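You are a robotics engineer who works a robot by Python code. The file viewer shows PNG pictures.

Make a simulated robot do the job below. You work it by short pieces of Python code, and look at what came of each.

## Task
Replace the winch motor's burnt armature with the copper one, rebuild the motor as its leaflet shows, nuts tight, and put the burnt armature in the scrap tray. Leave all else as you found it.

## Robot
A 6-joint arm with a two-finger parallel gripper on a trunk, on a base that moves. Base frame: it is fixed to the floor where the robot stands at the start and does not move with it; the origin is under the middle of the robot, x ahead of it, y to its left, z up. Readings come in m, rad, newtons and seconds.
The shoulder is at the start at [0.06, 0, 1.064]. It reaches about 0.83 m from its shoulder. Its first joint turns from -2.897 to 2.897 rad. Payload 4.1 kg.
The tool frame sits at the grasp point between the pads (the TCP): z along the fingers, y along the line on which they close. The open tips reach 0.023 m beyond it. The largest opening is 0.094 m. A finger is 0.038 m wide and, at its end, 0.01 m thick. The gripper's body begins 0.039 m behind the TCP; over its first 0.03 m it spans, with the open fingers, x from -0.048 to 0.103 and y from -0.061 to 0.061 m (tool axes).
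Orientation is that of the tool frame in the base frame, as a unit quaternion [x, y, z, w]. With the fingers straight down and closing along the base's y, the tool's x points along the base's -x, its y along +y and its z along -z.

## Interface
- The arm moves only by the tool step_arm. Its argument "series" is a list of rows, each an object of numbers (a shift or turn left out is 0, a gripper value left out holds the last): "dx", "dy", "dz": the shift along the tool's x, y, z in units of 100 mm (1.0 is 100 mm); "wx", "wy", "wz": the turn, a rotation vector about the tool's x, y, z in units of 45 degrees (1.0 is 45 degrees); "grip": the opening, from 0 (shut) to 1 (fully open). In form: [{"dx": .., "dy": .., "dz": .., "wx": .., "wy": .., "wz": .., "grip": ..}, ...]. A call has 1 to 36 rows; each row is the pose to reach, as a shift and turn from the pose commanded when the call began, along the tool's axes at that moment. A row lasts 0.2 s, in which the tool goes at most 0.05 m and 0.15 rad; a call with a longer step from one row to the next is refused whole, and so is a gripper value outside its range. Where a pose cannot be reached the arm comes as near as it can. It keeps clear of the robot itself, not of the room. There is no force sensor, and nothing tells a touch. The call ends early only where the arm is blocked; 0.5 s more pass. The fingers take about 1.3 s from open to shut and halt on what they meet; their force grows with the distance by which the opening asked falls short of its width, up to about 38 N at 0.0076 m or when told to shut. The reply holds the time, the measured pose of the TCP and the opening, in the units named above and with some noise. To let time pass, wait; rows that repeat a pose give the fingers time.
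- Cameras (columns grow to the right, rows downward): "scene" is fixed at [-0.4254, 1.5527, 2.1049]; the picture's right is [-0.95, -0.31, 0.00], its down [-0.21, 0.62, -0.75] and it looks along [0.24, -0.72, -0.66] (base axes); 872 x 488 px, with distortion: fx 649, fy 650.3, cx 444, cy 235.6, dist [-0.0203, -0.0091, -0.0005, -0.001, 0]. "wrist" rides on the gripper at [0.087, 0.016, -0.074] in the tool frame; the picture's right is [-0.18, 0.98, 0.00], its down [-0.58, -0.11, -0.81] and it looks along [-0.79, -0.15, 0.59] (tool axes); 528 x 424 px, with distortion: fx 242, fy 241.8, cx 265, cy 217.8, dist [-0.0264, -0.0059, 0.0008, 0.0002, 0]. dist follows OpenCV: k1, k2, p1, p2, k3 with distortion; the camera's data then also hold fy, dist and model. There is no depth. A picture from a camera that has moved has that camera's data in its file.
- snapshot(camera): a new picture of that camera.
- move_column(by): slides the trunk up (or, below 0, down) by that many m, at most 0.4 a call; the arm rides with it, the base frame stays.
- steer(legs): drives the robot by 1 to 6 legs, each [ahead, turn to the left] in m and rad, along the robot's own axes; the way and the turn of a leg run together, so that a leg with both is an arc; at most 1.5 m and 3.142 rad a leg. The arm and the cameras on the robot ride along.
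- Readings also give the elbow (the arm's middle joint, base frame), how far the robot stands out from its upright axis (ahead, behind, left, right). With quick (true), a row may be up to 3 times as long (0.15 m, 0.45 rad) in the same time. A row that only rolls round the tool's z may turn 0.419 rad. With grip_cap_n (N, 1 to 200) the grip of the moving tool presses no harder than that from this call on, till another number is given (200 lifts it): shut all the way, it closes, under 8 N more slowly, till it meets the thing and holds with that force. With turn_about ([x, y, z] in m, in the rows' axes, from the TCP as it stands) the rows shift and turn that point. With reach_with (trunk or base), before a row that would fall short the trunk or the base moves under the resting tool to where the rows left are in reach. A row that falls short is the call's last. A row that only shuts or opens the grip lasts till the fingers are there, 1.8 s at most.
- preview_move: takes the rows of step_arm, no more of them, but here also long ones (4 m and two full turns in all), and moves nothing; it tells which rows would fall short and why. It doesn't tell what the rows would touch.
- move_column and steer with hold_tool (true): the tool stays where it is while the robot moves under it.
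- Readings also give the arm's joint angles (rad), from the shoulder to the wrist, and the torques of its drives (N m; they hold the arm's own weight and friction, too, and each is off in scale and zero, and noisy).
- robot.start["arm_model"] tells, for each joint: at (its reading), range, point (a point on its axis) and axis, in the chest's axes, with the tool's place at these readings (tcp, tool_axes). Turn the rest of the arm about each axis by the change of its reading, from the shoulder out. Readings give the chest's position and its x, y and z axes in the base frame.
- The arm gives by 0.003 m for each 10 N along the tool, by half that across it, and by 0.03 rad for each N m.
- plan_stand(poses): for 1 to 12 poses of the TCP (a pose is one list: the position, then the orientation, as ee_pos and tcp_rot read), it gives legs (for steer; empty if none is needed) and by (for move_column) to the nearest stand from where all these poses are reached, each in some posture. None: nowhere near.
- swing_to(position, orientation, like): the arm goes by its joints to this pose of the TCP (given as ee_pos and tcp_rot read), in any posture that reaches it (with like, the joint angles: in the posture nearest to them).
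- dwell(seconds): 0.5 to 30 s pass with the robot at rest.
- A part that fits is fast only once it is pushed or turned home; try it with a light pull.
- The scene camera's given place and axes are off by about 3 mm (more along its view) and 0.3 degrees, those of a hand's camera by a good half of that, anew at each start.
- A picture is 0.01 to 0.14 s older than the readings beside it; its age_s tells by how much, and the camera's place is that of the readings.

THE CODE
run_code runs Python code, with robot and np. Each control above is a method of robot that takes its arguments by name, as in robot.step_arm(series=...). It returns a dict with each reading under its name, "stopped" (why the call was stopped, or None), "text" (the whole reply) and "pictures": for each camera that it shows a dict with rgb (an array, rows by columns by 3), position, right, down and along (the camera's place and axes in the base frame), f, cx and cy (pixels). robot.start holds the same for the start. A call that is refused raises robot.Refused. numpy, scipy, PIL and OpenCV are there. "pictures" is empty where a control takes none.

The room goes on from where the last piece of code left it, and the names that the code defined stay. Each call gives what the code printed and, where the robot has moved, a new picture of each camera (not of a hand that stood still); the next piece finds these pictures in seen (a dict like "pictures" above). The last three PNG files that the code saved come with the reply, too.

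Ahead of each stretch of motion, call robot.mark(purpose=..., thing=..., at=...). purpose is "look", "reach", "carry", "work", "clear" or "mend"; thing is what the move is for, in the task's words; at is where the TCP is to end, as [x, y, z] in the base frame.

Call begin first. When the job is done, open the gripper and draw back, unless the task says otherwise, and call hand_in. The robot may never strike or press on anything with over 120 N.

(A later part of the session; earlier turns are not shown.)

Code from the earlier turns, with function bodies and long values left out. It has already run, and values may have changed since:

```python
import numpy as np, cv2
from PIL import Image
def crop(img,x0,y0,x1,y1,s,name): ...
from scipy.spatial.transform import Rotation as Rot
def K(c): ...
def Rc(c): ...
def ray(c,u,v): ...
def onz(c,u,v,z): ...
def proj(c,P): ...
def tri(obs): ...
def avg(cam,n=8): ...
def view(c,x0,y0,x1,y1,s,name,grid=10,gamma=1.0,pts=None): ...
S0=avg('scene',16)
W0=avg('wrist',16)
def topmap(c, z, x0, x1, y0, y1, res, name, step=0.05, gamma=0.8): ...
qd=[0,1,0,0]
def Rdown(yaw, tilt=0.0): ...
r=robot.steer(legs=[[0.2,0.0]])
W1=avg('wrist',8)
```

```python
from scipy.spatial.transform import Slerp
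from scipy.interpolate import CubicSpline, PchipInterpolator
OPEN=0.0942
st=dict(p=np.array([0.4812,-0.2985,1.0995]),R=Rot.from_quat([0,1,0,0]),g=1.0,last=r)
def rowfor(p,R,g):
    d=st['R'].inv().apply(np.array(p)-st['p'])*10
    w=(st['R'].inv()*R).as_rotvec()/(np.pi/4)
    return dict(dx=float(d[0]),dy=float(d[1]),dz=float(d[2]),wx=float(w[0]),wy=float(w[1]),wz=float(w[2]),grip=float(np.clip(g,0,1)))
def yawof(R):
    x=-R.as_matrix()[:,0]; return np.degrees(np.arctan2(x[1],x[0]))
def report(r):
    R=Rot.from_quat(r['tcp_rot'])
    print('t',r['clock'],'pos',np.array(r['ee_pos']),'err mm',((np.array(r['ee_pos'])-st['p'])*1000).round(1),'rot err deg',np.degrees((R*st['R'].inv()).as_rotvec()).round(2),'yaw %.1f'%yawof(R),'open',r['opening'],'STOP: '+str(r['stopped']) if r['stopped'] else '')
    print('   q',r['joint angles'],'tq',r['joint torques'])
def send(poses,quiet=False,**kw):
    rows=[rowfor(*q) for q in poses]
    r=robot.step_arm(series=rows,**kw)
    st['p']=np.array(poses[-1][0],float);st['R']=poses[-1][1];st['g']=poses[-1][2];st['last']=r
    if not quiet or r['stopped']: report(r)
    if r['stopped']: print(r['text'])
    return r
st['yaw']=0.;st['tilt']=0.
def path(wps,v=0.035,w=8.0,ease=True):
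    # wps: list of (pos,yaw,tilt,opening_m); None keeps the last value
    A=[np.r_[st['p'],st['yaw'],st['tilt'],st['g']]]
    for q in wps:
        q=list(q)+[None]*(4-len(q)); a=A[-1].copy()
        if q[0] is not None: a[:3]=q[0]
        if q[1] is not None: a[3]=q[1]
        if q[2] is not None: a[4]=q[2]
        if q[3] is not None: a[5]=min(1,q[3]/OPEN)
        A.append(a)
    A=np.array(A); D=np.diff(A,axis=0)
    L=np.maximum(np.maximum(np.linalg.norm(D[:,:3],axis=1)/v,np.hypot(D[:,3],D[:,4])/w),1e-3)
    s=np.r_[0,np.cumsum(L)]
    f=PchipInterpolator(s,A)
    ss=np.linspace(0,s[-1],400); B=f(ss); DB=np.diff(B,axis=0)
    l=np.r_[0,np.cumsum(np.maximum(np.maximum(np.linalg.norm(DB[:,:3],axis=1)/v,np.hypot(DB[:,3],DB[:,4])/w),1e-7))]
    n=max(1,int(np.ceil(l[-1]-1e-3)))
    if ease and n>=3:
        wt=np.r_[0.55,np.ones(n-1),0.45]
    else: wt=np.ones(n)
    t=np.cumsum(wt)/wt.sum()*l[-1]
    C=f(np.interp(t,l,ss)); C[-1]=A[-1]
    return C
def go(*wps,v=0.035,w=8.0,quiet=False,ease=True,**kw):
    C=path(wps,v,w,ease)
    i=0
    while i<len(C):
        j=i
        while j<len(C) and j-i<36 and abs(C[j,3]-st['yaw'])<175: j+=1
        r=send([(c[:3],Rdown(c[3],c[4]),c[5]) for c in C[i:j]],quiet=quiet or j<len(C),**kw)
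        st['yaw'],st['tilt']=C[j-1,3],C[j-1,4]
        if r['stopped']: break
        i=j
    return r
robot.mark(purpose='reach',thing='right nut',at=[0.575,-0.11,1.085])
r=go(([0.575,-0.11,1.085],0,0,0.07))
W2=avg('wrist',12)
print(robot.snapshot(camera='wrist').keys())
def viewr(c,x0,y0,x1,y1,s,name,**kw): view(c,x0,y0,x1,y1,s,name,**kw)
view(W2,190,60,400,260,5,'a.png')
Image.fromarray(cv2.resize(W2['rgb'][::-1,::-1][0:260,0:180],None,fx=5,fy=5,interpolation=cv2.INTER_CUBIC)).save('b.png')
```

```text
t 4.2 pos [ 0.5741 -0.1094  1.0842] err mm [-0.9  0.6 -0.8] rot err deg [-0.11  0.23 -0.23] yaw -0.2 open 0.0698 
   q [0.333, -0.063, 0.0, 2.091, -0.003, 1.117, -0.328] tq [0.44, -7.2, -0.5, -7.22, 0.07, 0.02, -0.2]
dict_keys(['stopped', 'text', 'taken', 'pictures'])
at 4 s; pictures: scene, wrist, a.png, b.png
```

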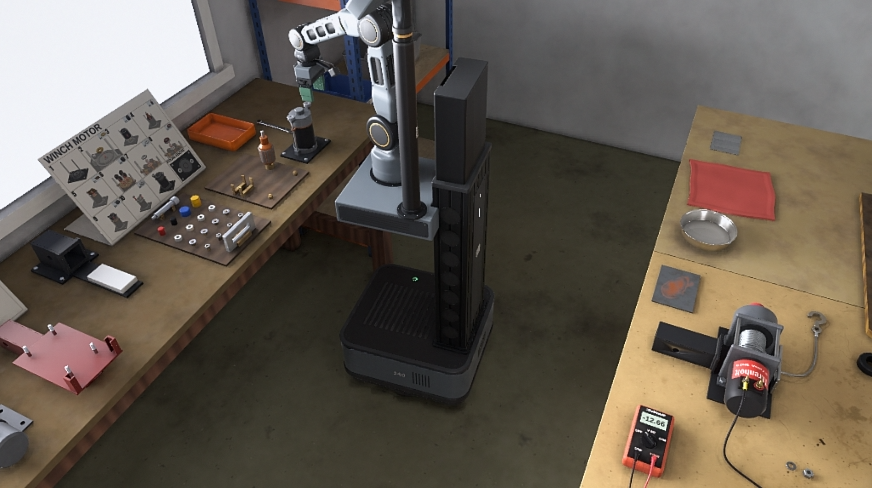

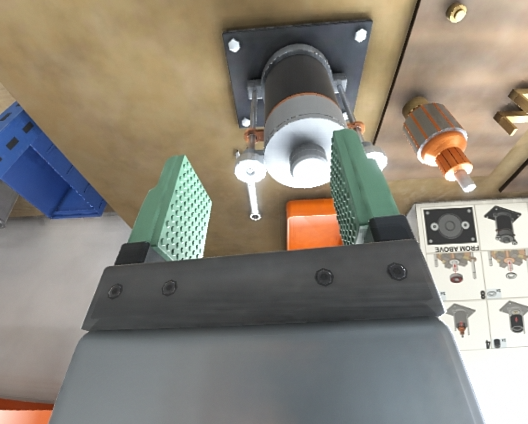

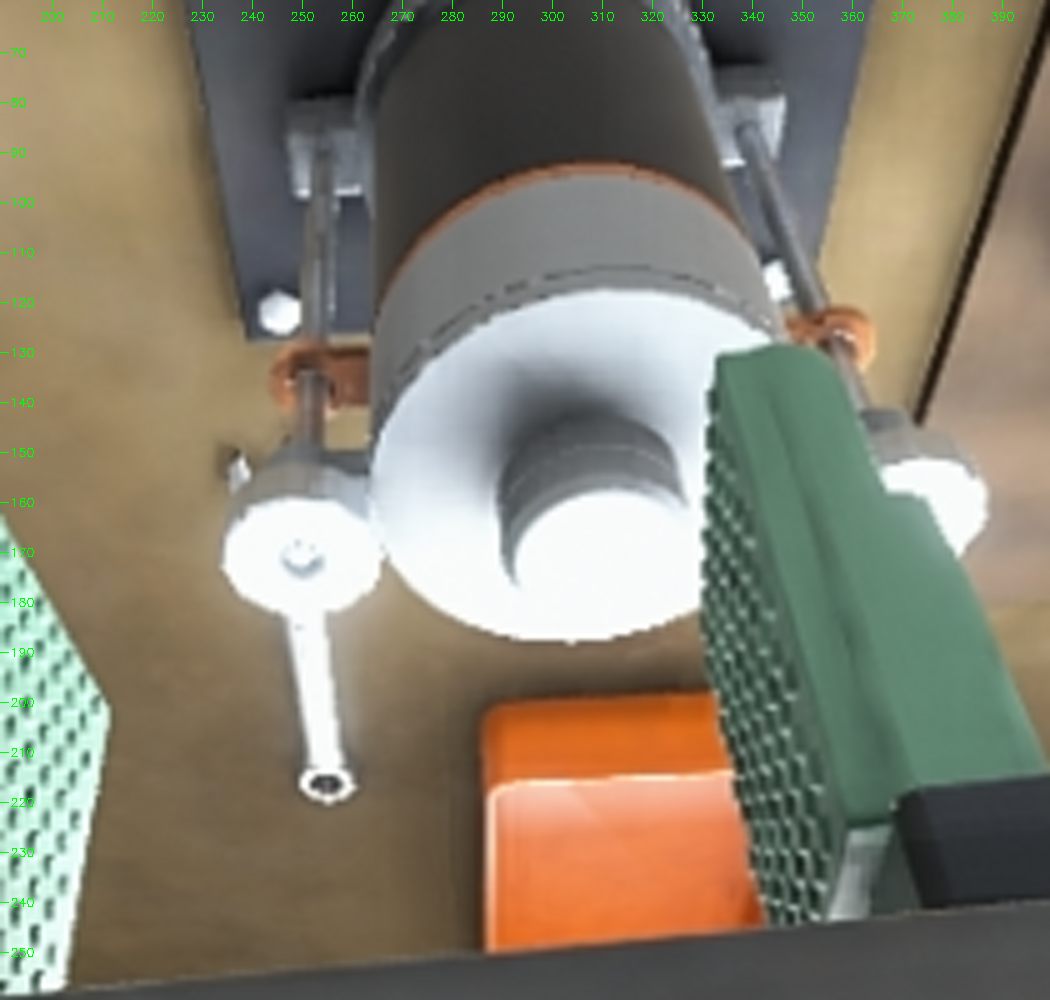

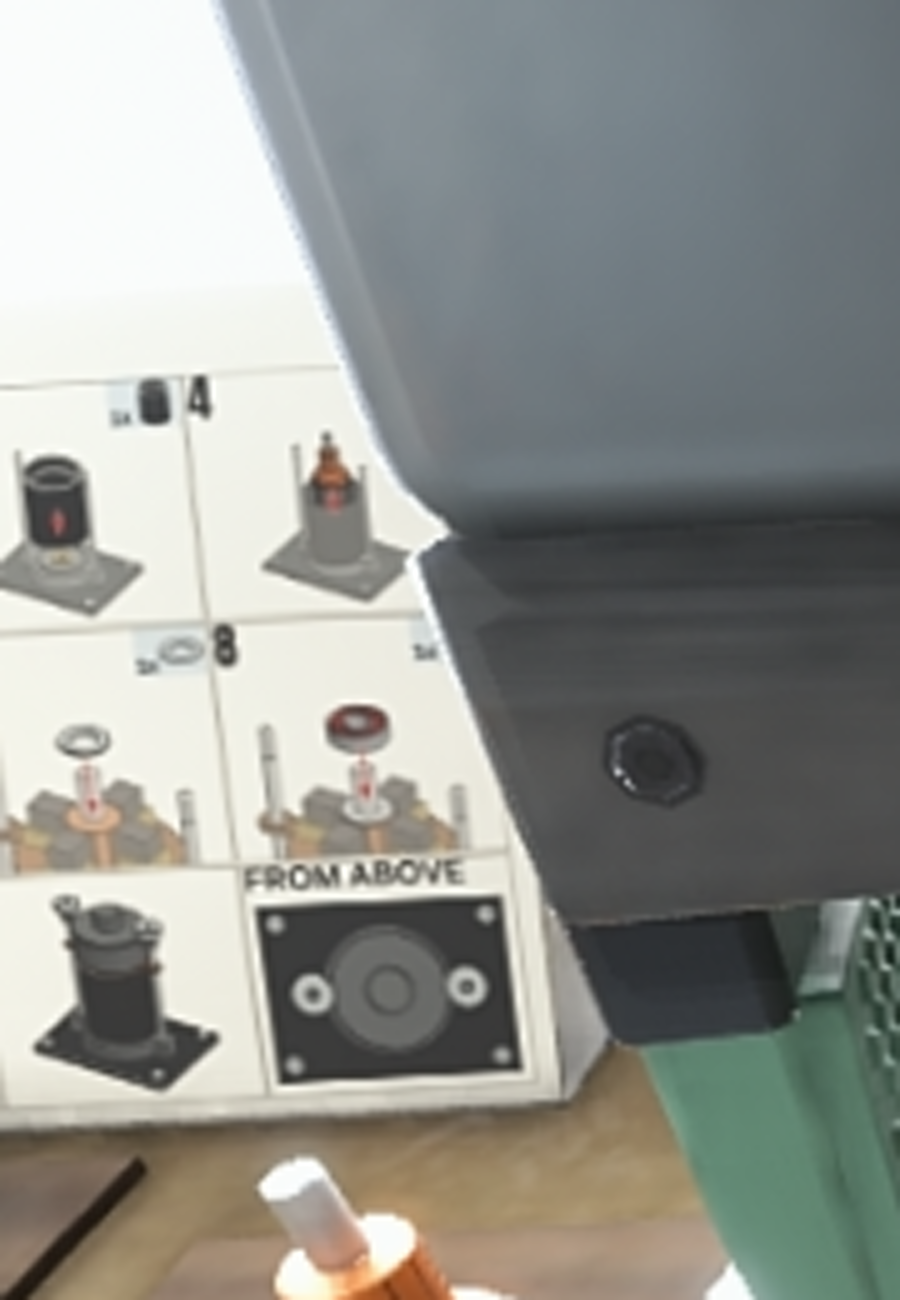

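```python
print('nutR',tri([(W2,250,170.8),(W1,446.5,202.5),(S0,306.3,102.7)]))
print('boltNR',tri([(W2,234,46),(W1,401,95),(S0,325.8,139.3)]))
print('boltNL',tri([(W2,361,35),(W1,501,91),(S0,305.3,158.3),(W0,442,193.5)]))
print('shaft',tri([(W2,469,187.5),(S0,261.3,130.8),(W0,496.5,277.5)]))
print('boss',tri([(W2,310,171),(W1,491.5,203.5),(S0,298.5,109)]))
view(W2,200,10,400,130,6,'a.png')
view(W2,380,0,528,200,6,'b.png')
view(W1,370,60,528,220,7,'c.png')
```

```text
nutR (array([ 0.6154, -0.1314,  1.0152]), [1.5, 0.6, 1.3])
boltNR (array([ 0.57  , -0.1431,  0.8744]), [2.2, 1.3, 3.4])
boltNL (array([ 0.5838, -0.017 ,  0.8735]), [2.5, 1.5, 3.1, 1.0])
shaft (array([0.6764, 0.059 , 1.0084]), [1.8, 1.9, 0.5])
boss (array([ 0.6211, -0.085 ,  1.0175]), [2.5, 1.3, 3.0])
at 4 s; pictures: a.png, b.png, c.png
```

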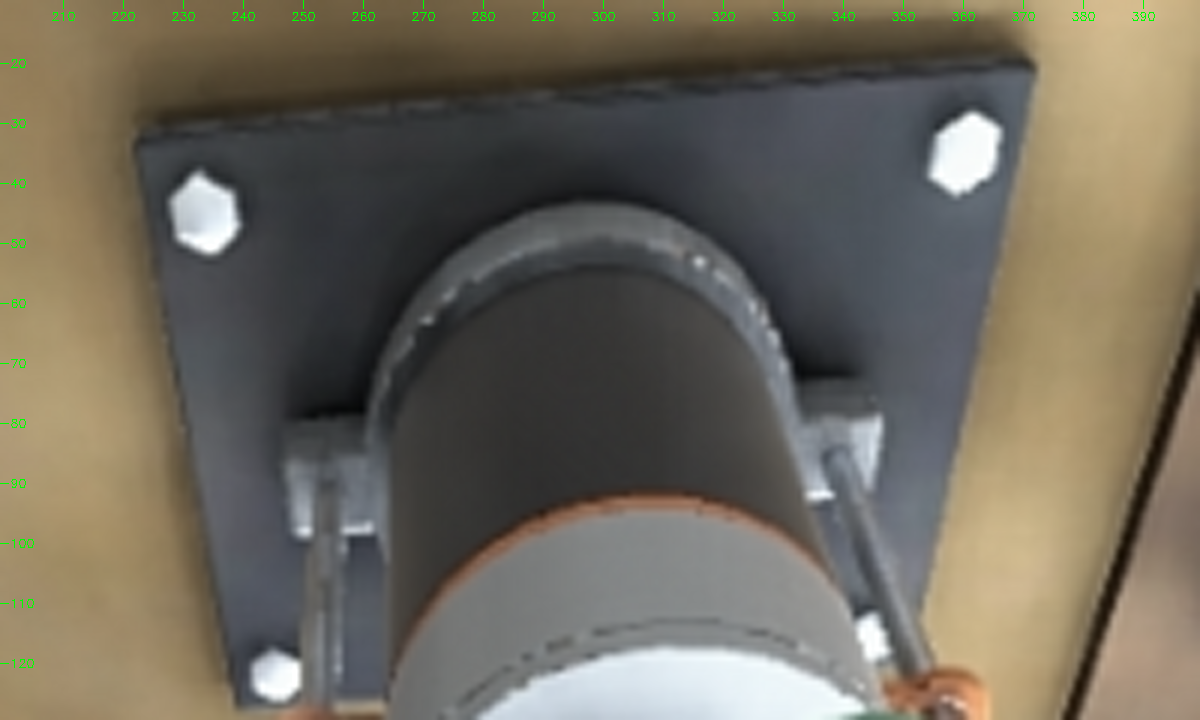

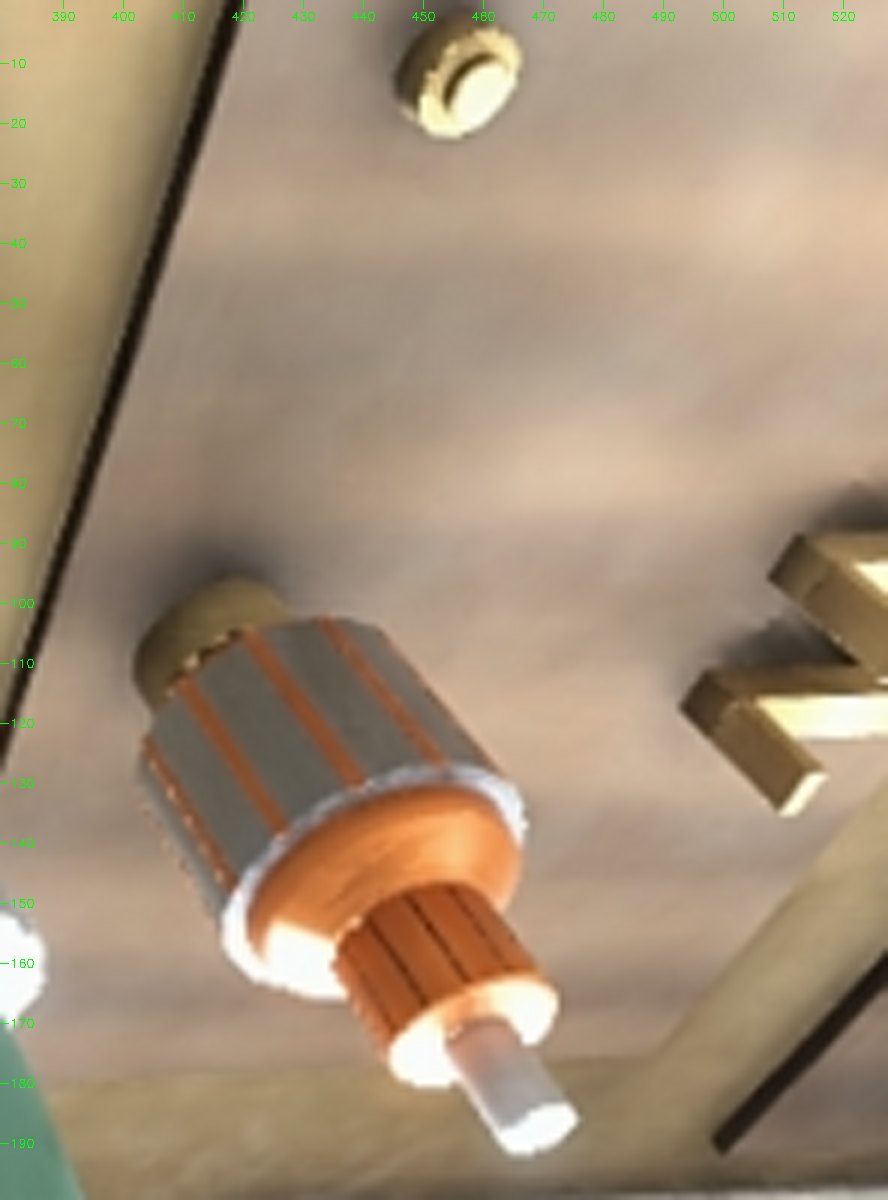

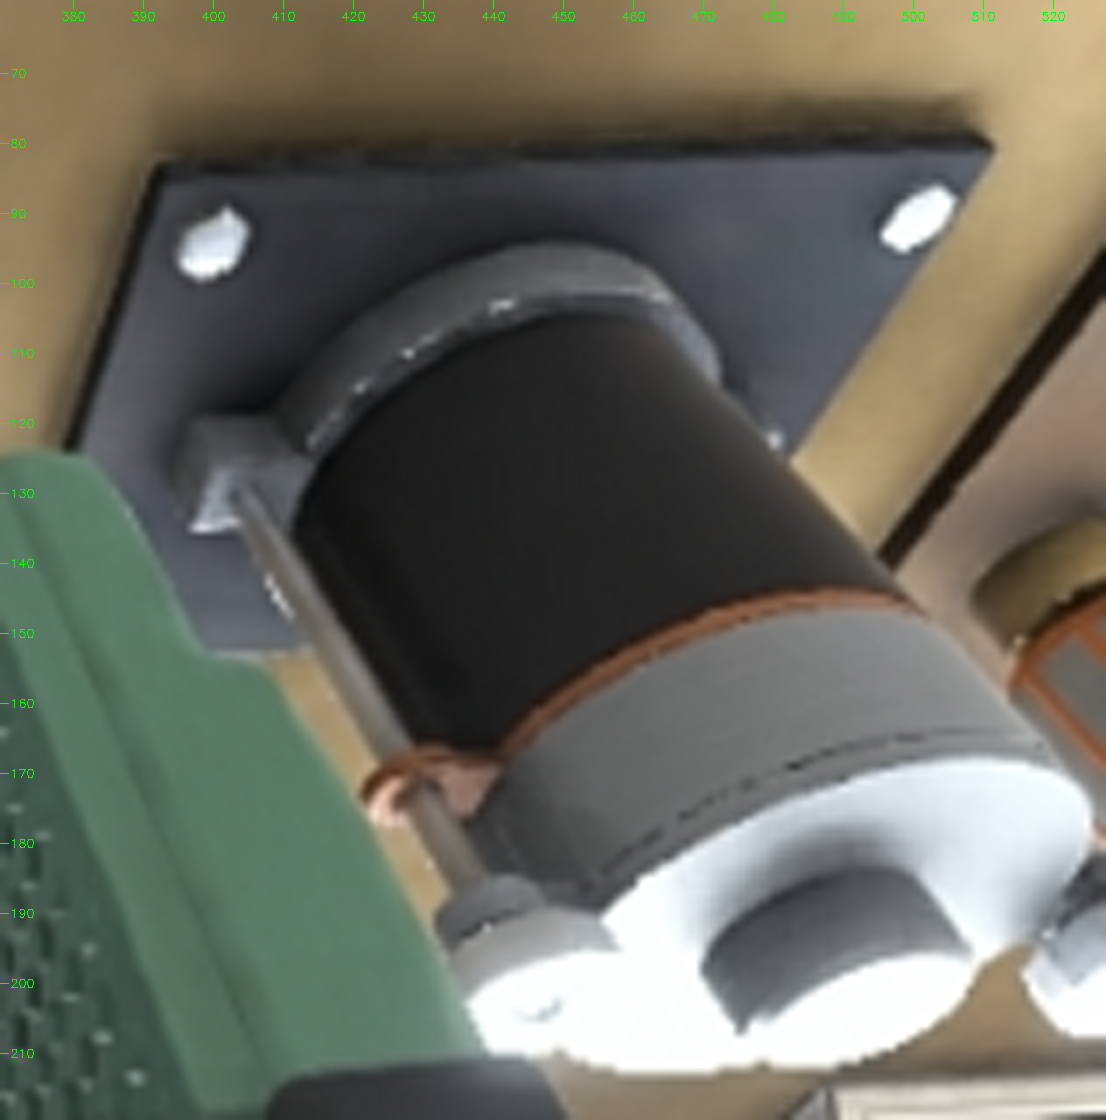

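```python
robot.mark(purpose='reach',thing='right nut',at=[0.615,-0.131,1.055])
r=go(([0.605,-0.125,1.07],-90,0,0.06))
W3=avg('wrist',12)
r=go(([0.615,-0.131,1.055],-180,0,0.05))
W4=avg('wrist',12)
view(W3,160,0,400,240,5,'a.png')
view(W4,130,0,370,240,5,'b.png')
Image.fromarray(W3['rgb']).save('c.png')
```

```text
t 7.4 pos [ 0.6058 -0.1253  1.0702] err mm [ 0.8 -0.3  0.2] rot err deg [-0.    0.16 -0.16] yaw -90.2 open 0.0602 
   q [0.349, 0.056, 0.0, 2.005, 0.0, 1.082, 1.225] tq [-0.21, -8.55, -0.56, -7.36, 0.05, -0.06, -0.16]
t 10.6 pos [ 0.6136 -0.1302  1.0562] err mm [-1.4  0.8  1.2] rot err deg [-0.23 -0.11 -0.  ] yaw -180.0 open 0.0504 
   q [0.353, 0.106, 0.0, 1.993, -0.002, 1.04, 2.793] tq [0.52, -9.18, -0.46, -6.85, 0.02, -0.13, -0.2]
at 11 s; pictures: scene, wrist, a.png, b.png, c.png
```

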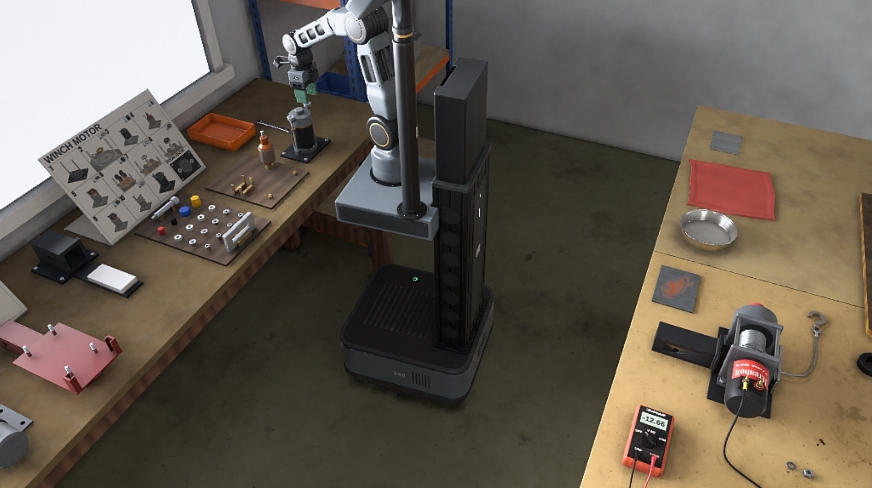

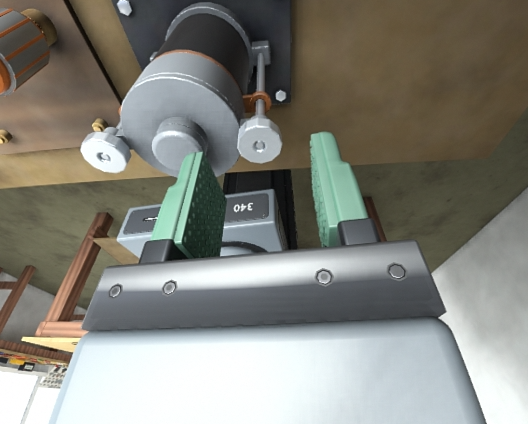

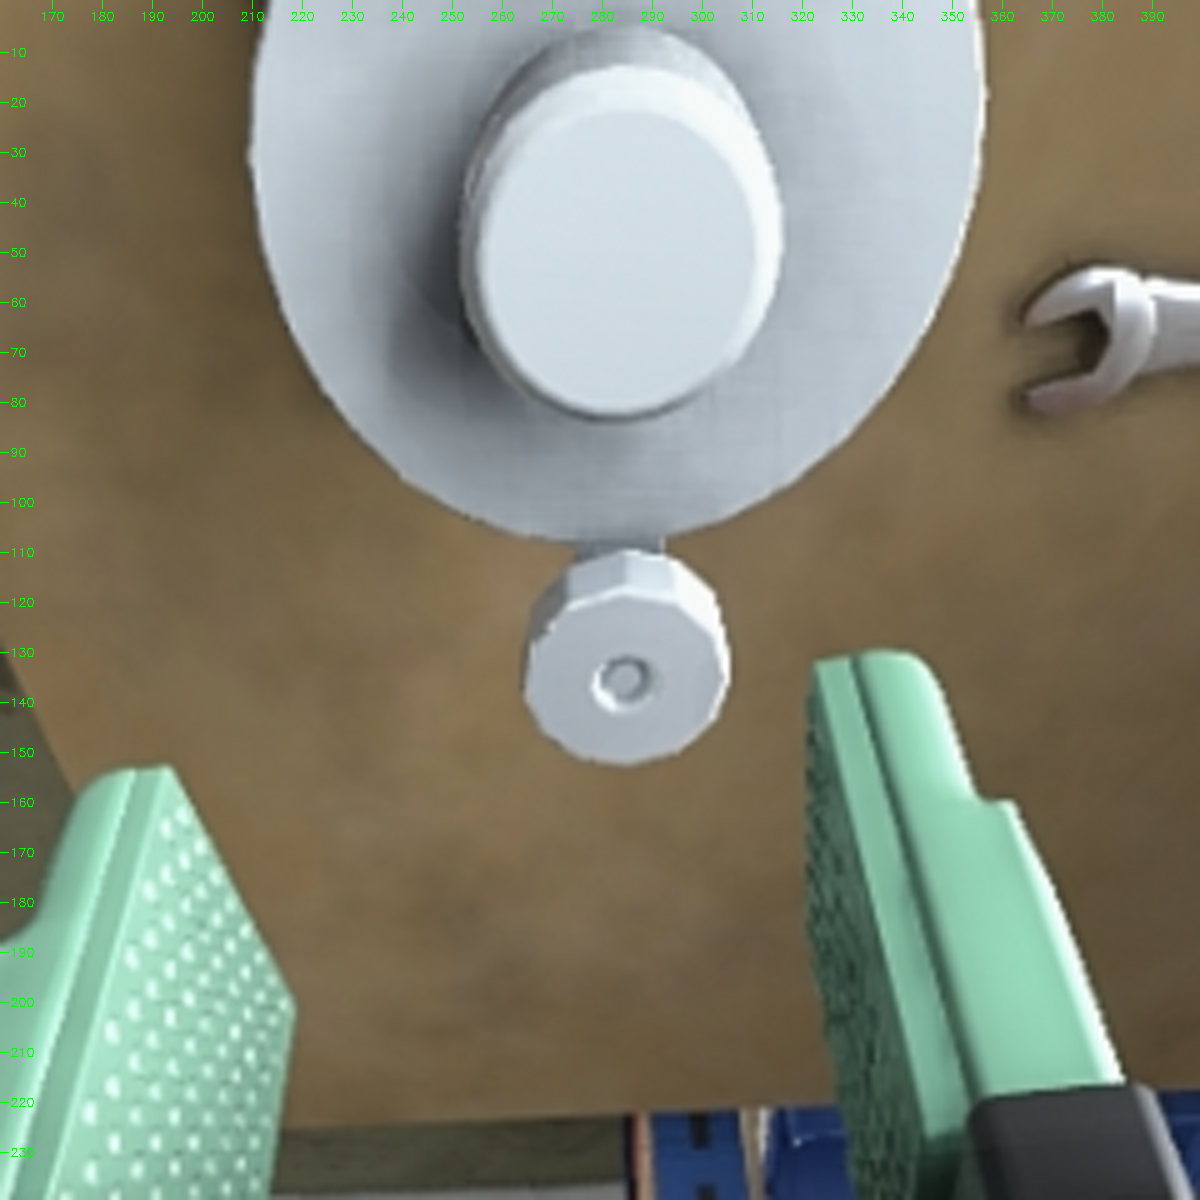

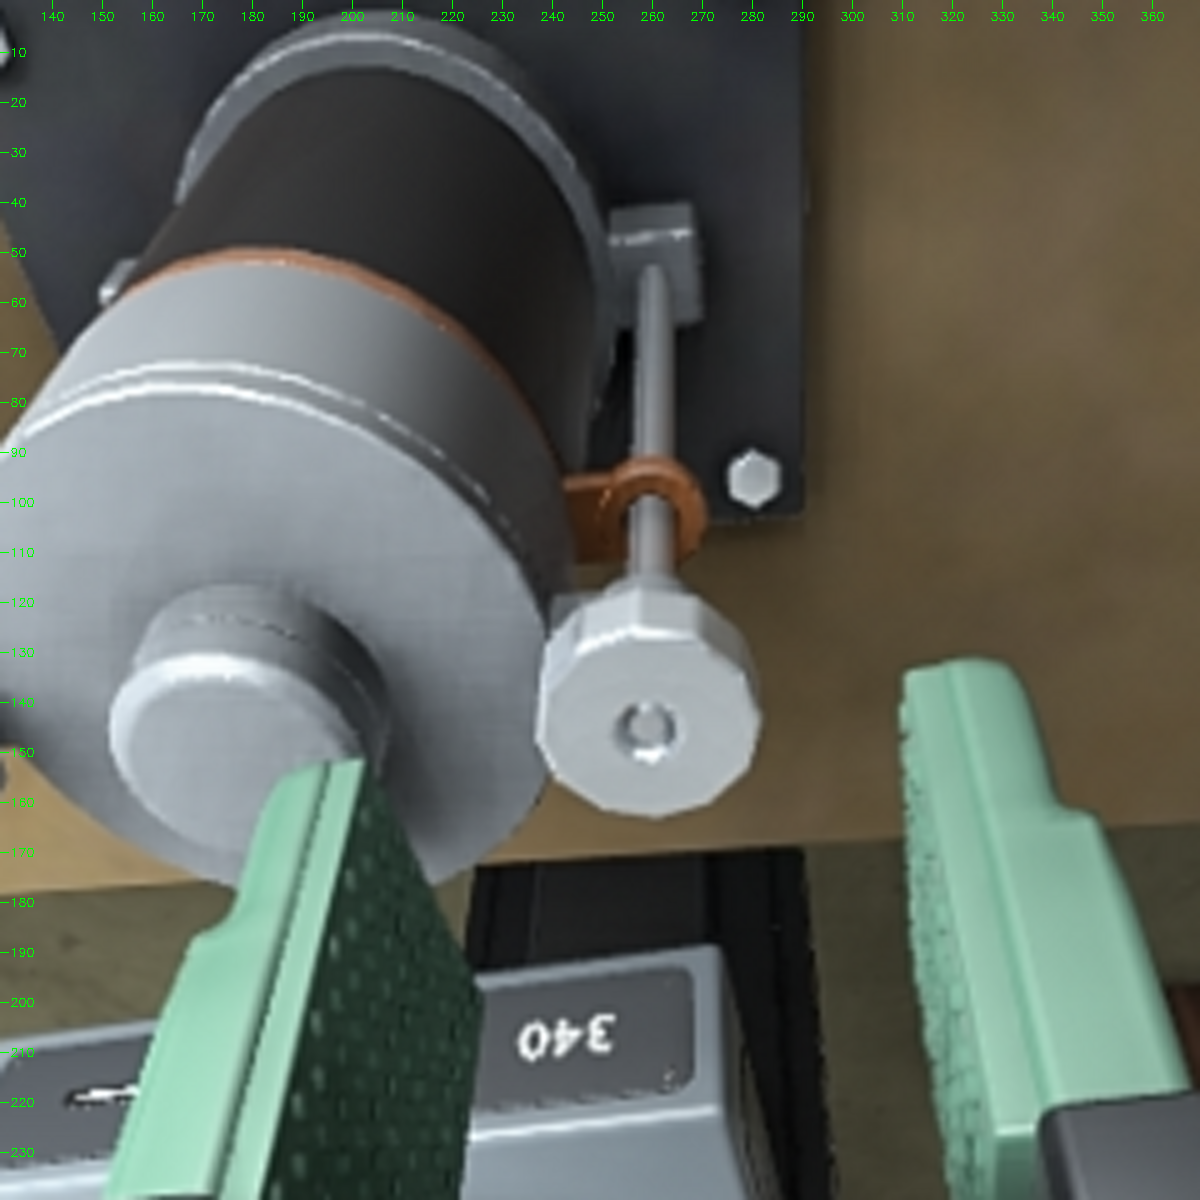

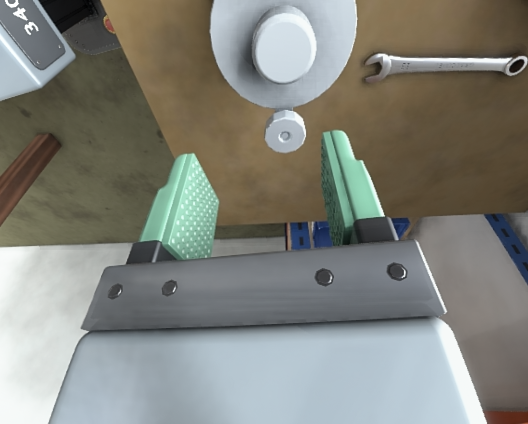

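```python
ps=[robot.snapshot(camera='wrist')['pictures']['wrist'] for i in range(10)]
print(np.std([q['position'] for q in ps],0)*1000,np.std([q['along'] for q in ps],0))
print(robot.start['pictures']['wrist']['position'])
view(W4,70,0,200,190,6,'a.png')
view(W3,350,30,528,100,7,'b.png')
view(W4,220,100,300,180,12,'c.png',grid=5)
```

```text
[0. 0. 0.] [0. 0. 0.]
[ 0.1952 -0.2828  1.1739]
at 11 s; pictures: a.png, b.png, c.png
```

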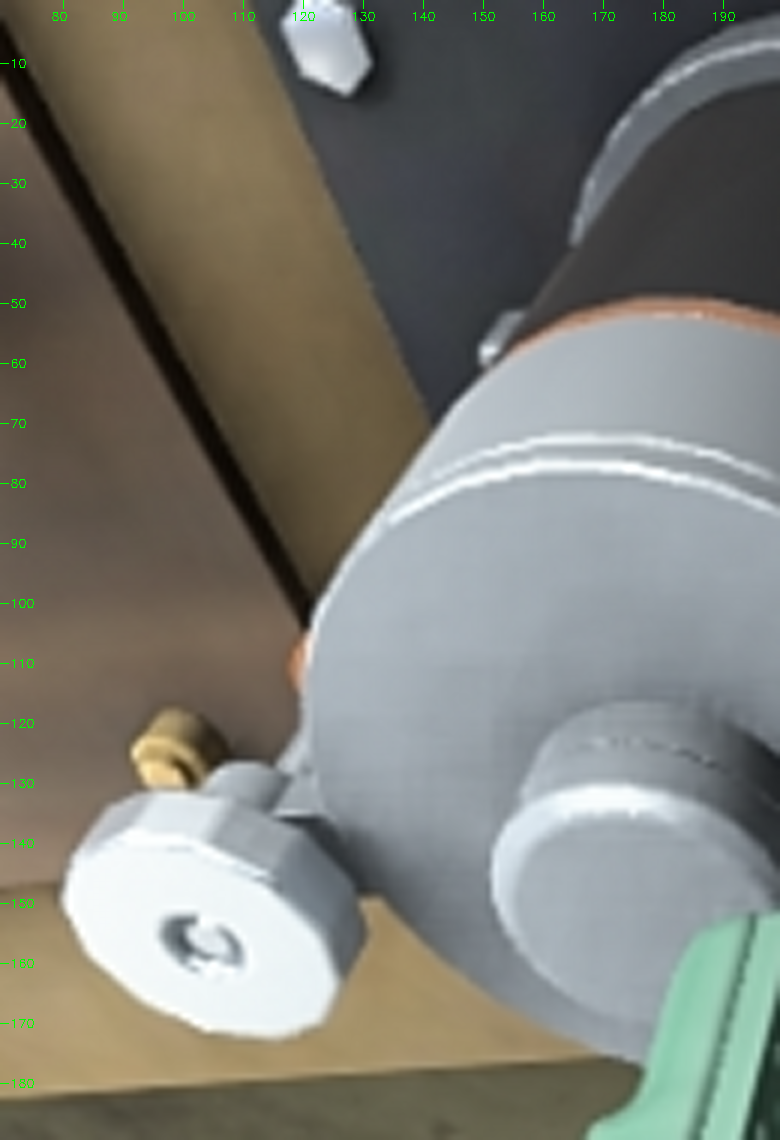

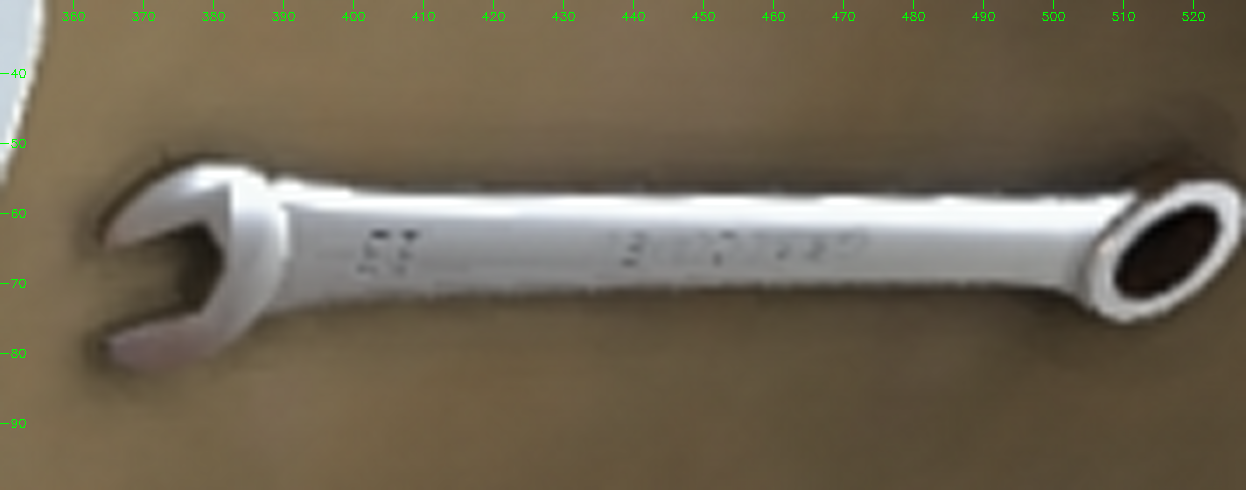

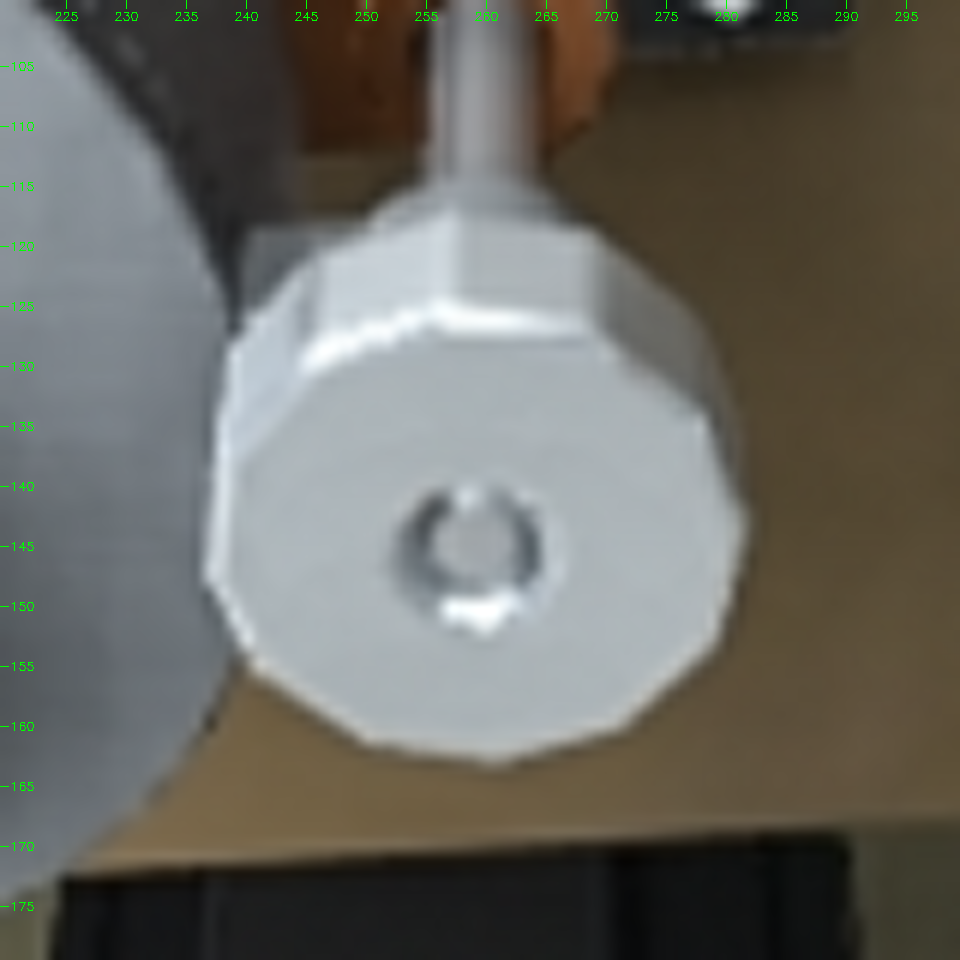

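```python
from scipy.optimize import least_squares
# nominal mount from the start picture
R0=Rot.from_quat([0,1,0,0]).as_matrix()
def campose(c): return np.array(c['position']),Rc(c).T
for n,c,p,yw in [('W0',W0,[0.2819,-0.2986,1.0997],0),('W2',W2,[0.575,-0.11,1.085],0),('W3',W3,[0.605,-0.125,1.07],-90),('W4',W4,[0.615,-0.131,1.055],-180)]:
    Rt=Rdown(yw).as_matrix(); o,Rm=campose(c)
    print(n,Rt.T@(o-p),(Rt.T@Rm).T.ravel())
V=dict(W0=W0,W1=W1,W2=W2,W3=W3,W4=W4)
OBS={'nutR':[('W2',250,170.9),('W3',284.3,136.2),('W4',258.9,145.5),('W1',446.5,202.5)],
'boltNR':[('W2',233.5,45.3),('W1',400,94.5),('W4',280,95.3)],
'boltNL':[('W2',360.2,35.2),('W1',500.5,91),('W0',442,193.5)],
'boss':[('W3',282.3,52),('W4',176,153),('W2',310.5,171.5)],
'studRb':[('W2',253.5,90.5),('W4',259.7,54.5),('W1',403.5,130.5)],
'ring':[('W1',345.5,226),('W2',254.5,216.2),('W3',516.2,65.5)],
'peg1':[('W2',459.5,14.5),('W0',495,189),('W4',97,128.8)],
'shaft':[('W2',469,187.5),('W0',496.5,277.5)],
'plNR':[('W2',222,33.3),('W1',392,85),('W4',290,103.5)],
}
def fixcam(c,he,dp=None):
    o,Rm=campose(c)
    o2=o+Rm@he[:3]; R2=Rm@Rot.from_rotvec(he[3:6]).as_matrix()
    if dp is not None:
        o2=o2+dp[:3]; R2=Rot.from_rotvec(dp[3:]).as_matrix()@R2
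    d=dict(c); d['position']=o2; d['right'],d['down'],d['along']=R2.T
    return d
def BA(OBS,V,sp=0.0002,sr=0.0007,verbose=True):
    names=list(OBS); vs=sorted({o[0] for k in OBS for o in OBS[k]})
    P0=np.array([tri([(V[v],a,b) for v,a,b in OBS[k]])[0] for k in names])
    def res(x,full=False):
        he=x[:6]; dp=x[6:6+6*len(vs)].reshape(-1,6); P=x[6+6*len(vs):].reshape(-1,3)
        C={v:fixcam(V[v],he,dp[i]) for i,v in enumerate(vs)}
        out=[]
        for i,k in enumerate(names):
            for v,a,b in OBS[k]:
                e=proj(C[v],P[i])[0]-[a,b]; out+=list(e/0.4)
                if full and np.abs(e).max()>0.8: print('  big',k,v,e)
        return np.r_[out,he[:3]/0.002,he[3:]/0.003,(dp[:,:3]/sp).ravel(),(dp[:,3:]/sr).ravel()]
    s=least_squares(res,np.r_[np.zeros(6+6*len(vs)),P0.ravel()],x_scale=0.001,loss='soft_l1')
    cov=np.linalg.inv(s.jac.T@s.jac); sd=np.sqrt(np.diag(cov))
    P=s.x[6+6*len(vs):].reshape(-1,3)
    if verbose:
        res(s.x,True); print('cost',s.cost,'he',s.x[:6]*1000,'sd',sd[:6]*1000)
        for i,k in enumerate(names): print(k,P[i],(sd[6+6*len(vs):].reshape(-1,3)[i]*1000).round(2))
        print((s.x[6:6+6*len(vs)].reshape(-1,6)*1000).round(2))
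    return s.x[:6],dict(zip(names,P))
HE,PT=BA(OBS,V)
```

```text
W0 [ 0.0867  0.0158 -0.0742] [-0.1846  0.9828 -0.0012 -0.5821 -0.1103 -0.8056 -0.7919 -0.148   0.5925]
W2 [ 0.087   0.0166 -0.0752] [-0.1883  0.9821  0.0021 -0.5818 -0.1099 -0.8059 -0.7913 -0.1529  0.592 ]
W3 [ 0.086   0.0159 -0.0746] [-0.1869  0.9824  0.0014 -0.5818 -0.1095 -0.8059 -0.7916 -0.1515  0.592 ]
W4 [ 0.0864  0.016  -0.0746] [-0.1845  0.9828 -0.0048 -0.5819 -0.1132 -0.8053 -0.7921 -0.1459  0.5928]
  big boss W3 [ 1.4299 -0.1631]
  big boss W4 [0.0887 1.2811]
  big studRb W2 [1.3923 0.8886]
  big studRb W1 [-0.0781 -1.277 ]
  big plNR W1 [1.1099 0.1154]
cost 24.69259859937562 he [ 1.4125 -0.7743 -1.1191 -1.5423 -0.2265  0.4922] sd [0.3568 1.8707 1.4528 2.1219 1.4236 1.4385]
nutR [ 0.6172 -0.1296  1.0143] [0.29 0.25 2.37]
boltNR [ 0.5715 -0.1416  0.8718] [0.36 0.34 2.64]
boltNL [ 0.5859 -0.0142  0.872 ] [0.7  0.74 2.75]
boss [ 0.623  -0.082   1.0177] [0.72 0.38 2.45]
studRb [ 0.6176 -0.1293  0.882 ] [0.68 0.53 3.05]
ring [ 0.8679 -0.186   0.8686] [1.6  0.84 3.03]
peg1 [0.5794 0.0736 0.8806] [0.54 1.05 2.65]
shaft [0.6783 0.0621 1.0086] [2.72 2.25 3.22]
plNR [ 0.5595 -0.1513  0.8689] [0.43 0.47 2.76]
[[ 0.01  0.04  0.06  0.41 -0.37  0.21]
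 [ 0.02 -0.08 -0.   -0.19  0.03 -0.29]
 [-0.04 -0.09 -0.12 -0.29  0.24  0.1 ]
 [ 0.18  0.15 -0.08  0.22 -0.21 -0.06]
 [-0.16  0.    0.14  0.11  0.23  0.  ]]
at 11 s; pictures: none, as the robot has not moved
```

```python
r=st['last']; print(r['pictures'].keys())
Rt=Rot.from_quat(r['tcp_rot']).as_matrix(); o,Rm=campose(W4); print(Rt.T@(o-r['ee_pos']),(Rt.T@Rm).T.ravel())
MT=np.array([0.0867,0.0158,-0.0742]); MR=np.array([[-0.1846,0.9828,-0.0012],[-0.5821,-0.1103,-0.8056],[-0.7919,-0.148,0.5925]]).T
u_,s_,v_=np.linalg.svd(MR); MR=u_@v_
TC=dict(W4); TC['position']=MT; TC['right'],TC['down'],TC['along']=MR.T
def padpts(op):
    return [[x,s*op/2,z] for s in(-1,1) for x,z in [(0.019,0.023),(-0.019,0.023),(0.019,0.013),(0.019,0.003),(0.019,-0.007),(0,0.023)]]
TCf=fixcam(TC,HE)
view(W3,170,120,370,250,6,'a.png',pts=proj(TCf,padpts(0.06)))
view(W0,100,110,440,270,4,'b.png',pts=proj(TCf,padpts(0.0942)))
view(W4,170,120,370,250,6,'c.png',pts=proj(TCf,padpts(0.05)))
```

```text
dict_keys([])
[ 0.0879  0.0171 -0.0732] [-0.1845  0.9828 -0.0012 -0.5803 -0.11   -0.8069 -0.7933 -0.1483  0.5906]
at 11 s; pictures: a.png, b.png, c.png
```

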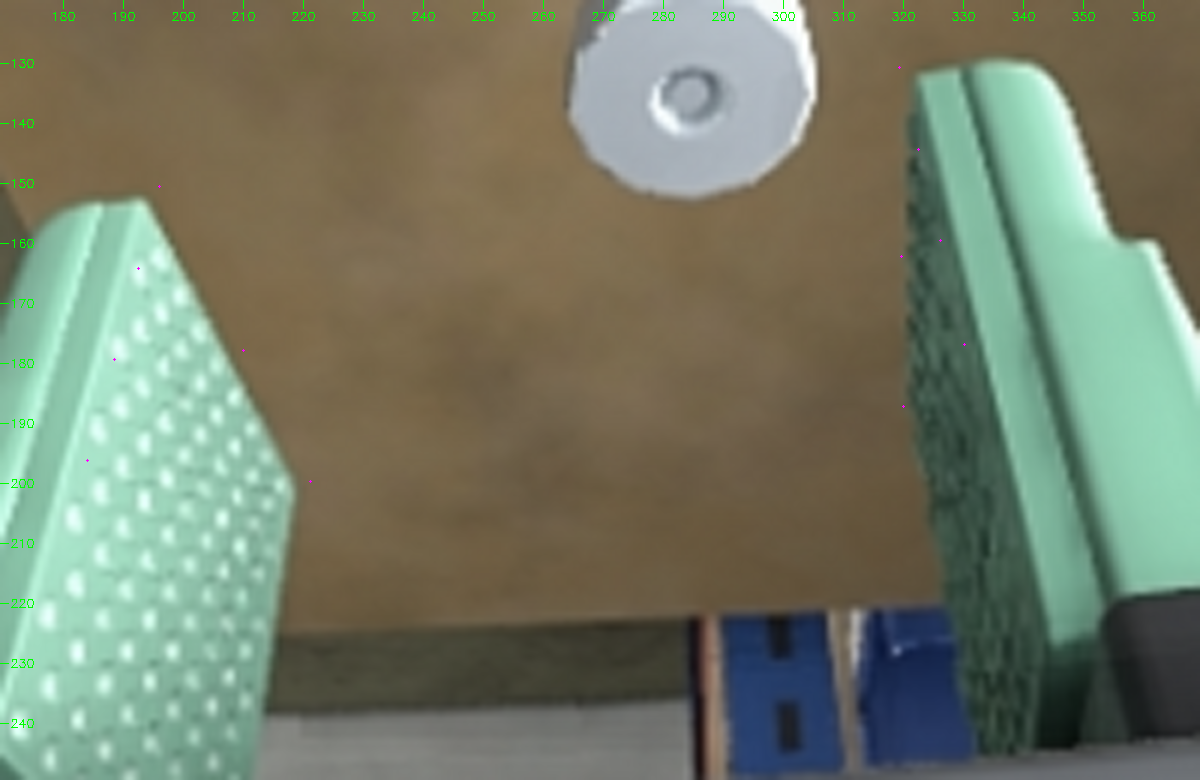

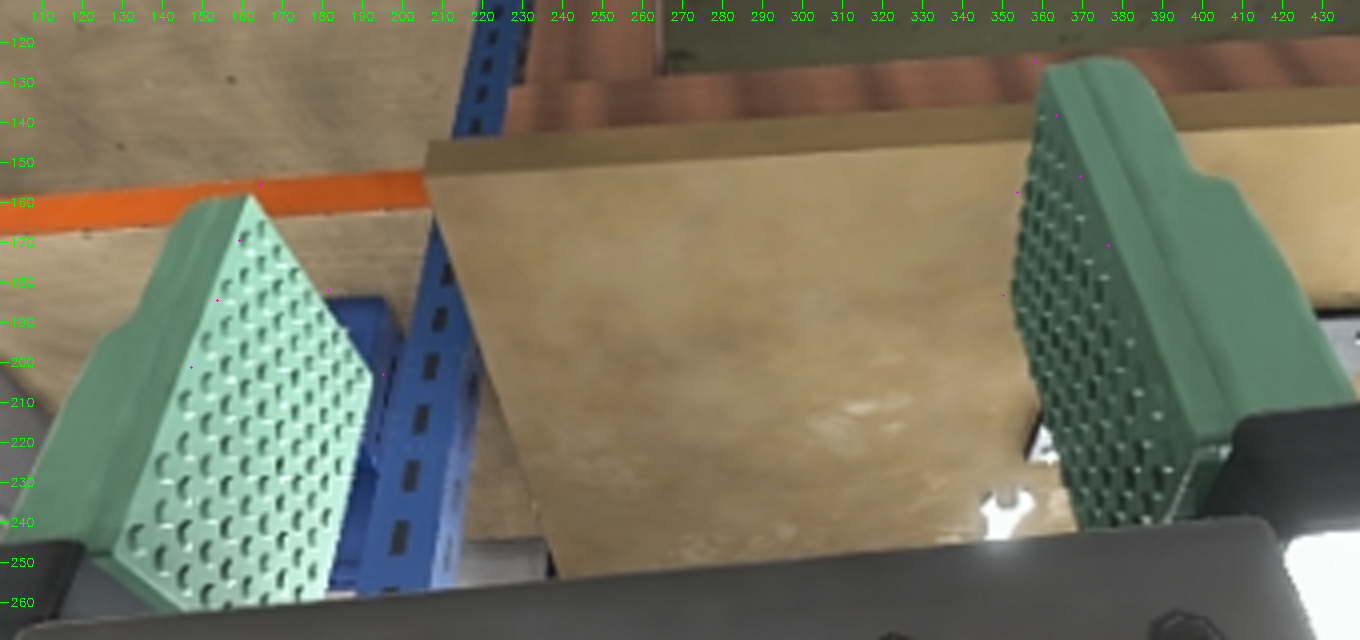

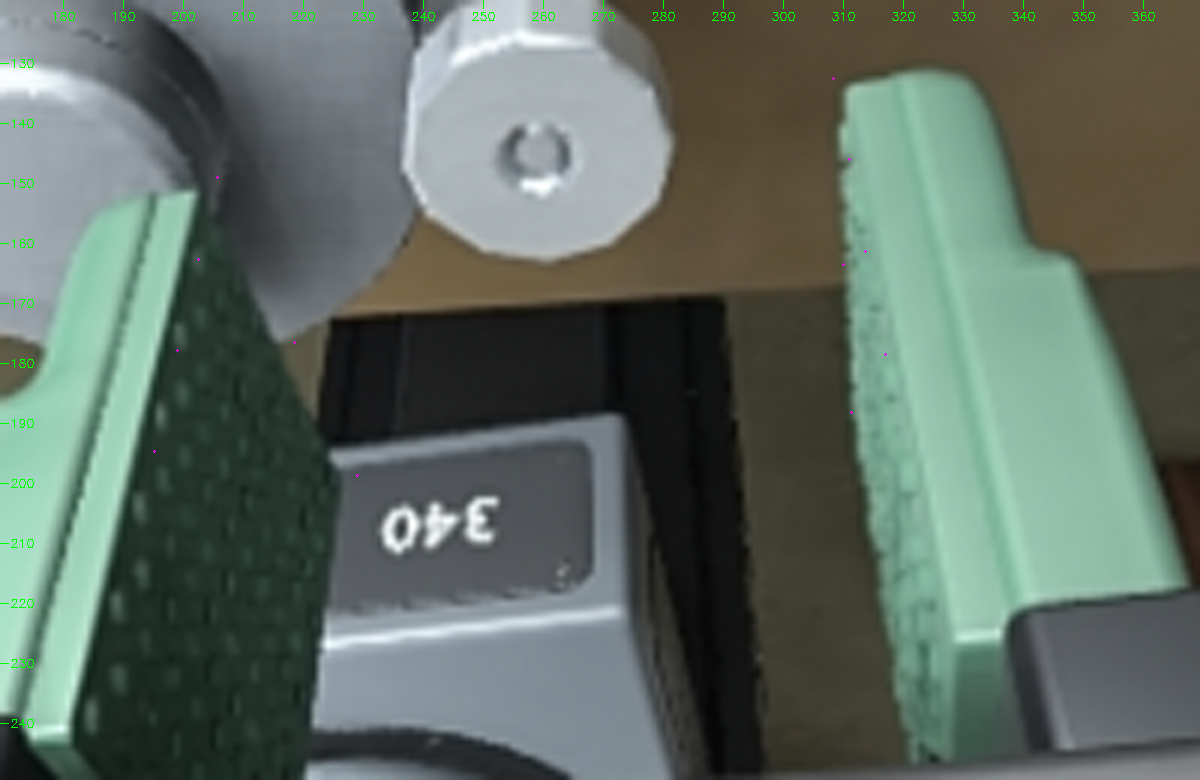

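```python
FO=[(0.0942,-1,1,161.5,158.2),(0.0942,-1,-1,192.8,202.5),(0.0942,1,1,360.8,126.8),(0.06,-1,1,193.3,152.8),(0.06,-1,-1,218.3,199.8),(0.06,1,1,322.3,132),(0.05,-1,1,202,151.2),(0.05,-1,-1,226.2,198),(0.05,1,1,310.3,134),(0.07,1,1,332.8,130.5),(0.07,-1,-1,211.3,200.5)]
def rf(x):
    d=x[:3];hw=x[3];off=x[4]
    return np.concatenate([proj(TCf,np.array([sx*hw,sy*(op/2+off),0.023])+d)[0]-[u,v] for op,sy,sx,u,v in FO])
s=least_squares(rf,[0,0,0,0.019,0],x_scale=1e-3); print(s.x*1000,s.fun.round(1))
# HE in tool axes
print('HE in tool',MR@HE[:3]*1000)
def circ(P,r,n=48,a0=0,a1=360):
    a=np.radians(np.linspace(a0,a1,n,endpoint=False)); return np.array(P)+np.stack([r*np.cos(a),r*np.sin(a),0*a],1)
F={k:fixcam(V[k],HE) for k in V}
nR=PT['nutR']; bs=PT['boss']
print('nutL',onz(F['W4'],103,156.7,nR[2]))
def ov(c,items): return np.concatenate([proj(c,circ(P,r)) for P,r in items])
Mc=np.array([0.6225,-0.0825])
items=[(nR,0.013),(nR-[0,0,0.008],0.013),([*Mc,bs[2]-0.001],0.014),([*Mc,1.003],0.014),([*Mc,1.003],0.036),([*Mc,0.968],0.036)]
view(F['W4'],70,0,300,190,6,'a.png',pts=ov(F['W4'],items))
view(F['W2'],220,40,400,200,7,'b.png',pts=ov(F['W2'],items))
view(F['W3'],200,0,370,170,7,'c.png',pts=ov(F['W3'],items))
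```

```text
[ 0.219  -0.2944 -0.5133 18.2158  1.2936] [ 0.5 -0.2 -0.7  0.5 -0.4 -0.5  0.2 -0.1 -0.1 -0.2 -0.4  0.2  0.9 -0.  -0.2  0.6  0.5 -0.1  0.2 -0.  -0.9  0.1]
HE in tool [ 1.0762  1.6393 -0.041 ]
nutL [ 0.628  -0.0356  1.0143]
at 11 s; pictures: a.png, b.png, c.png
```

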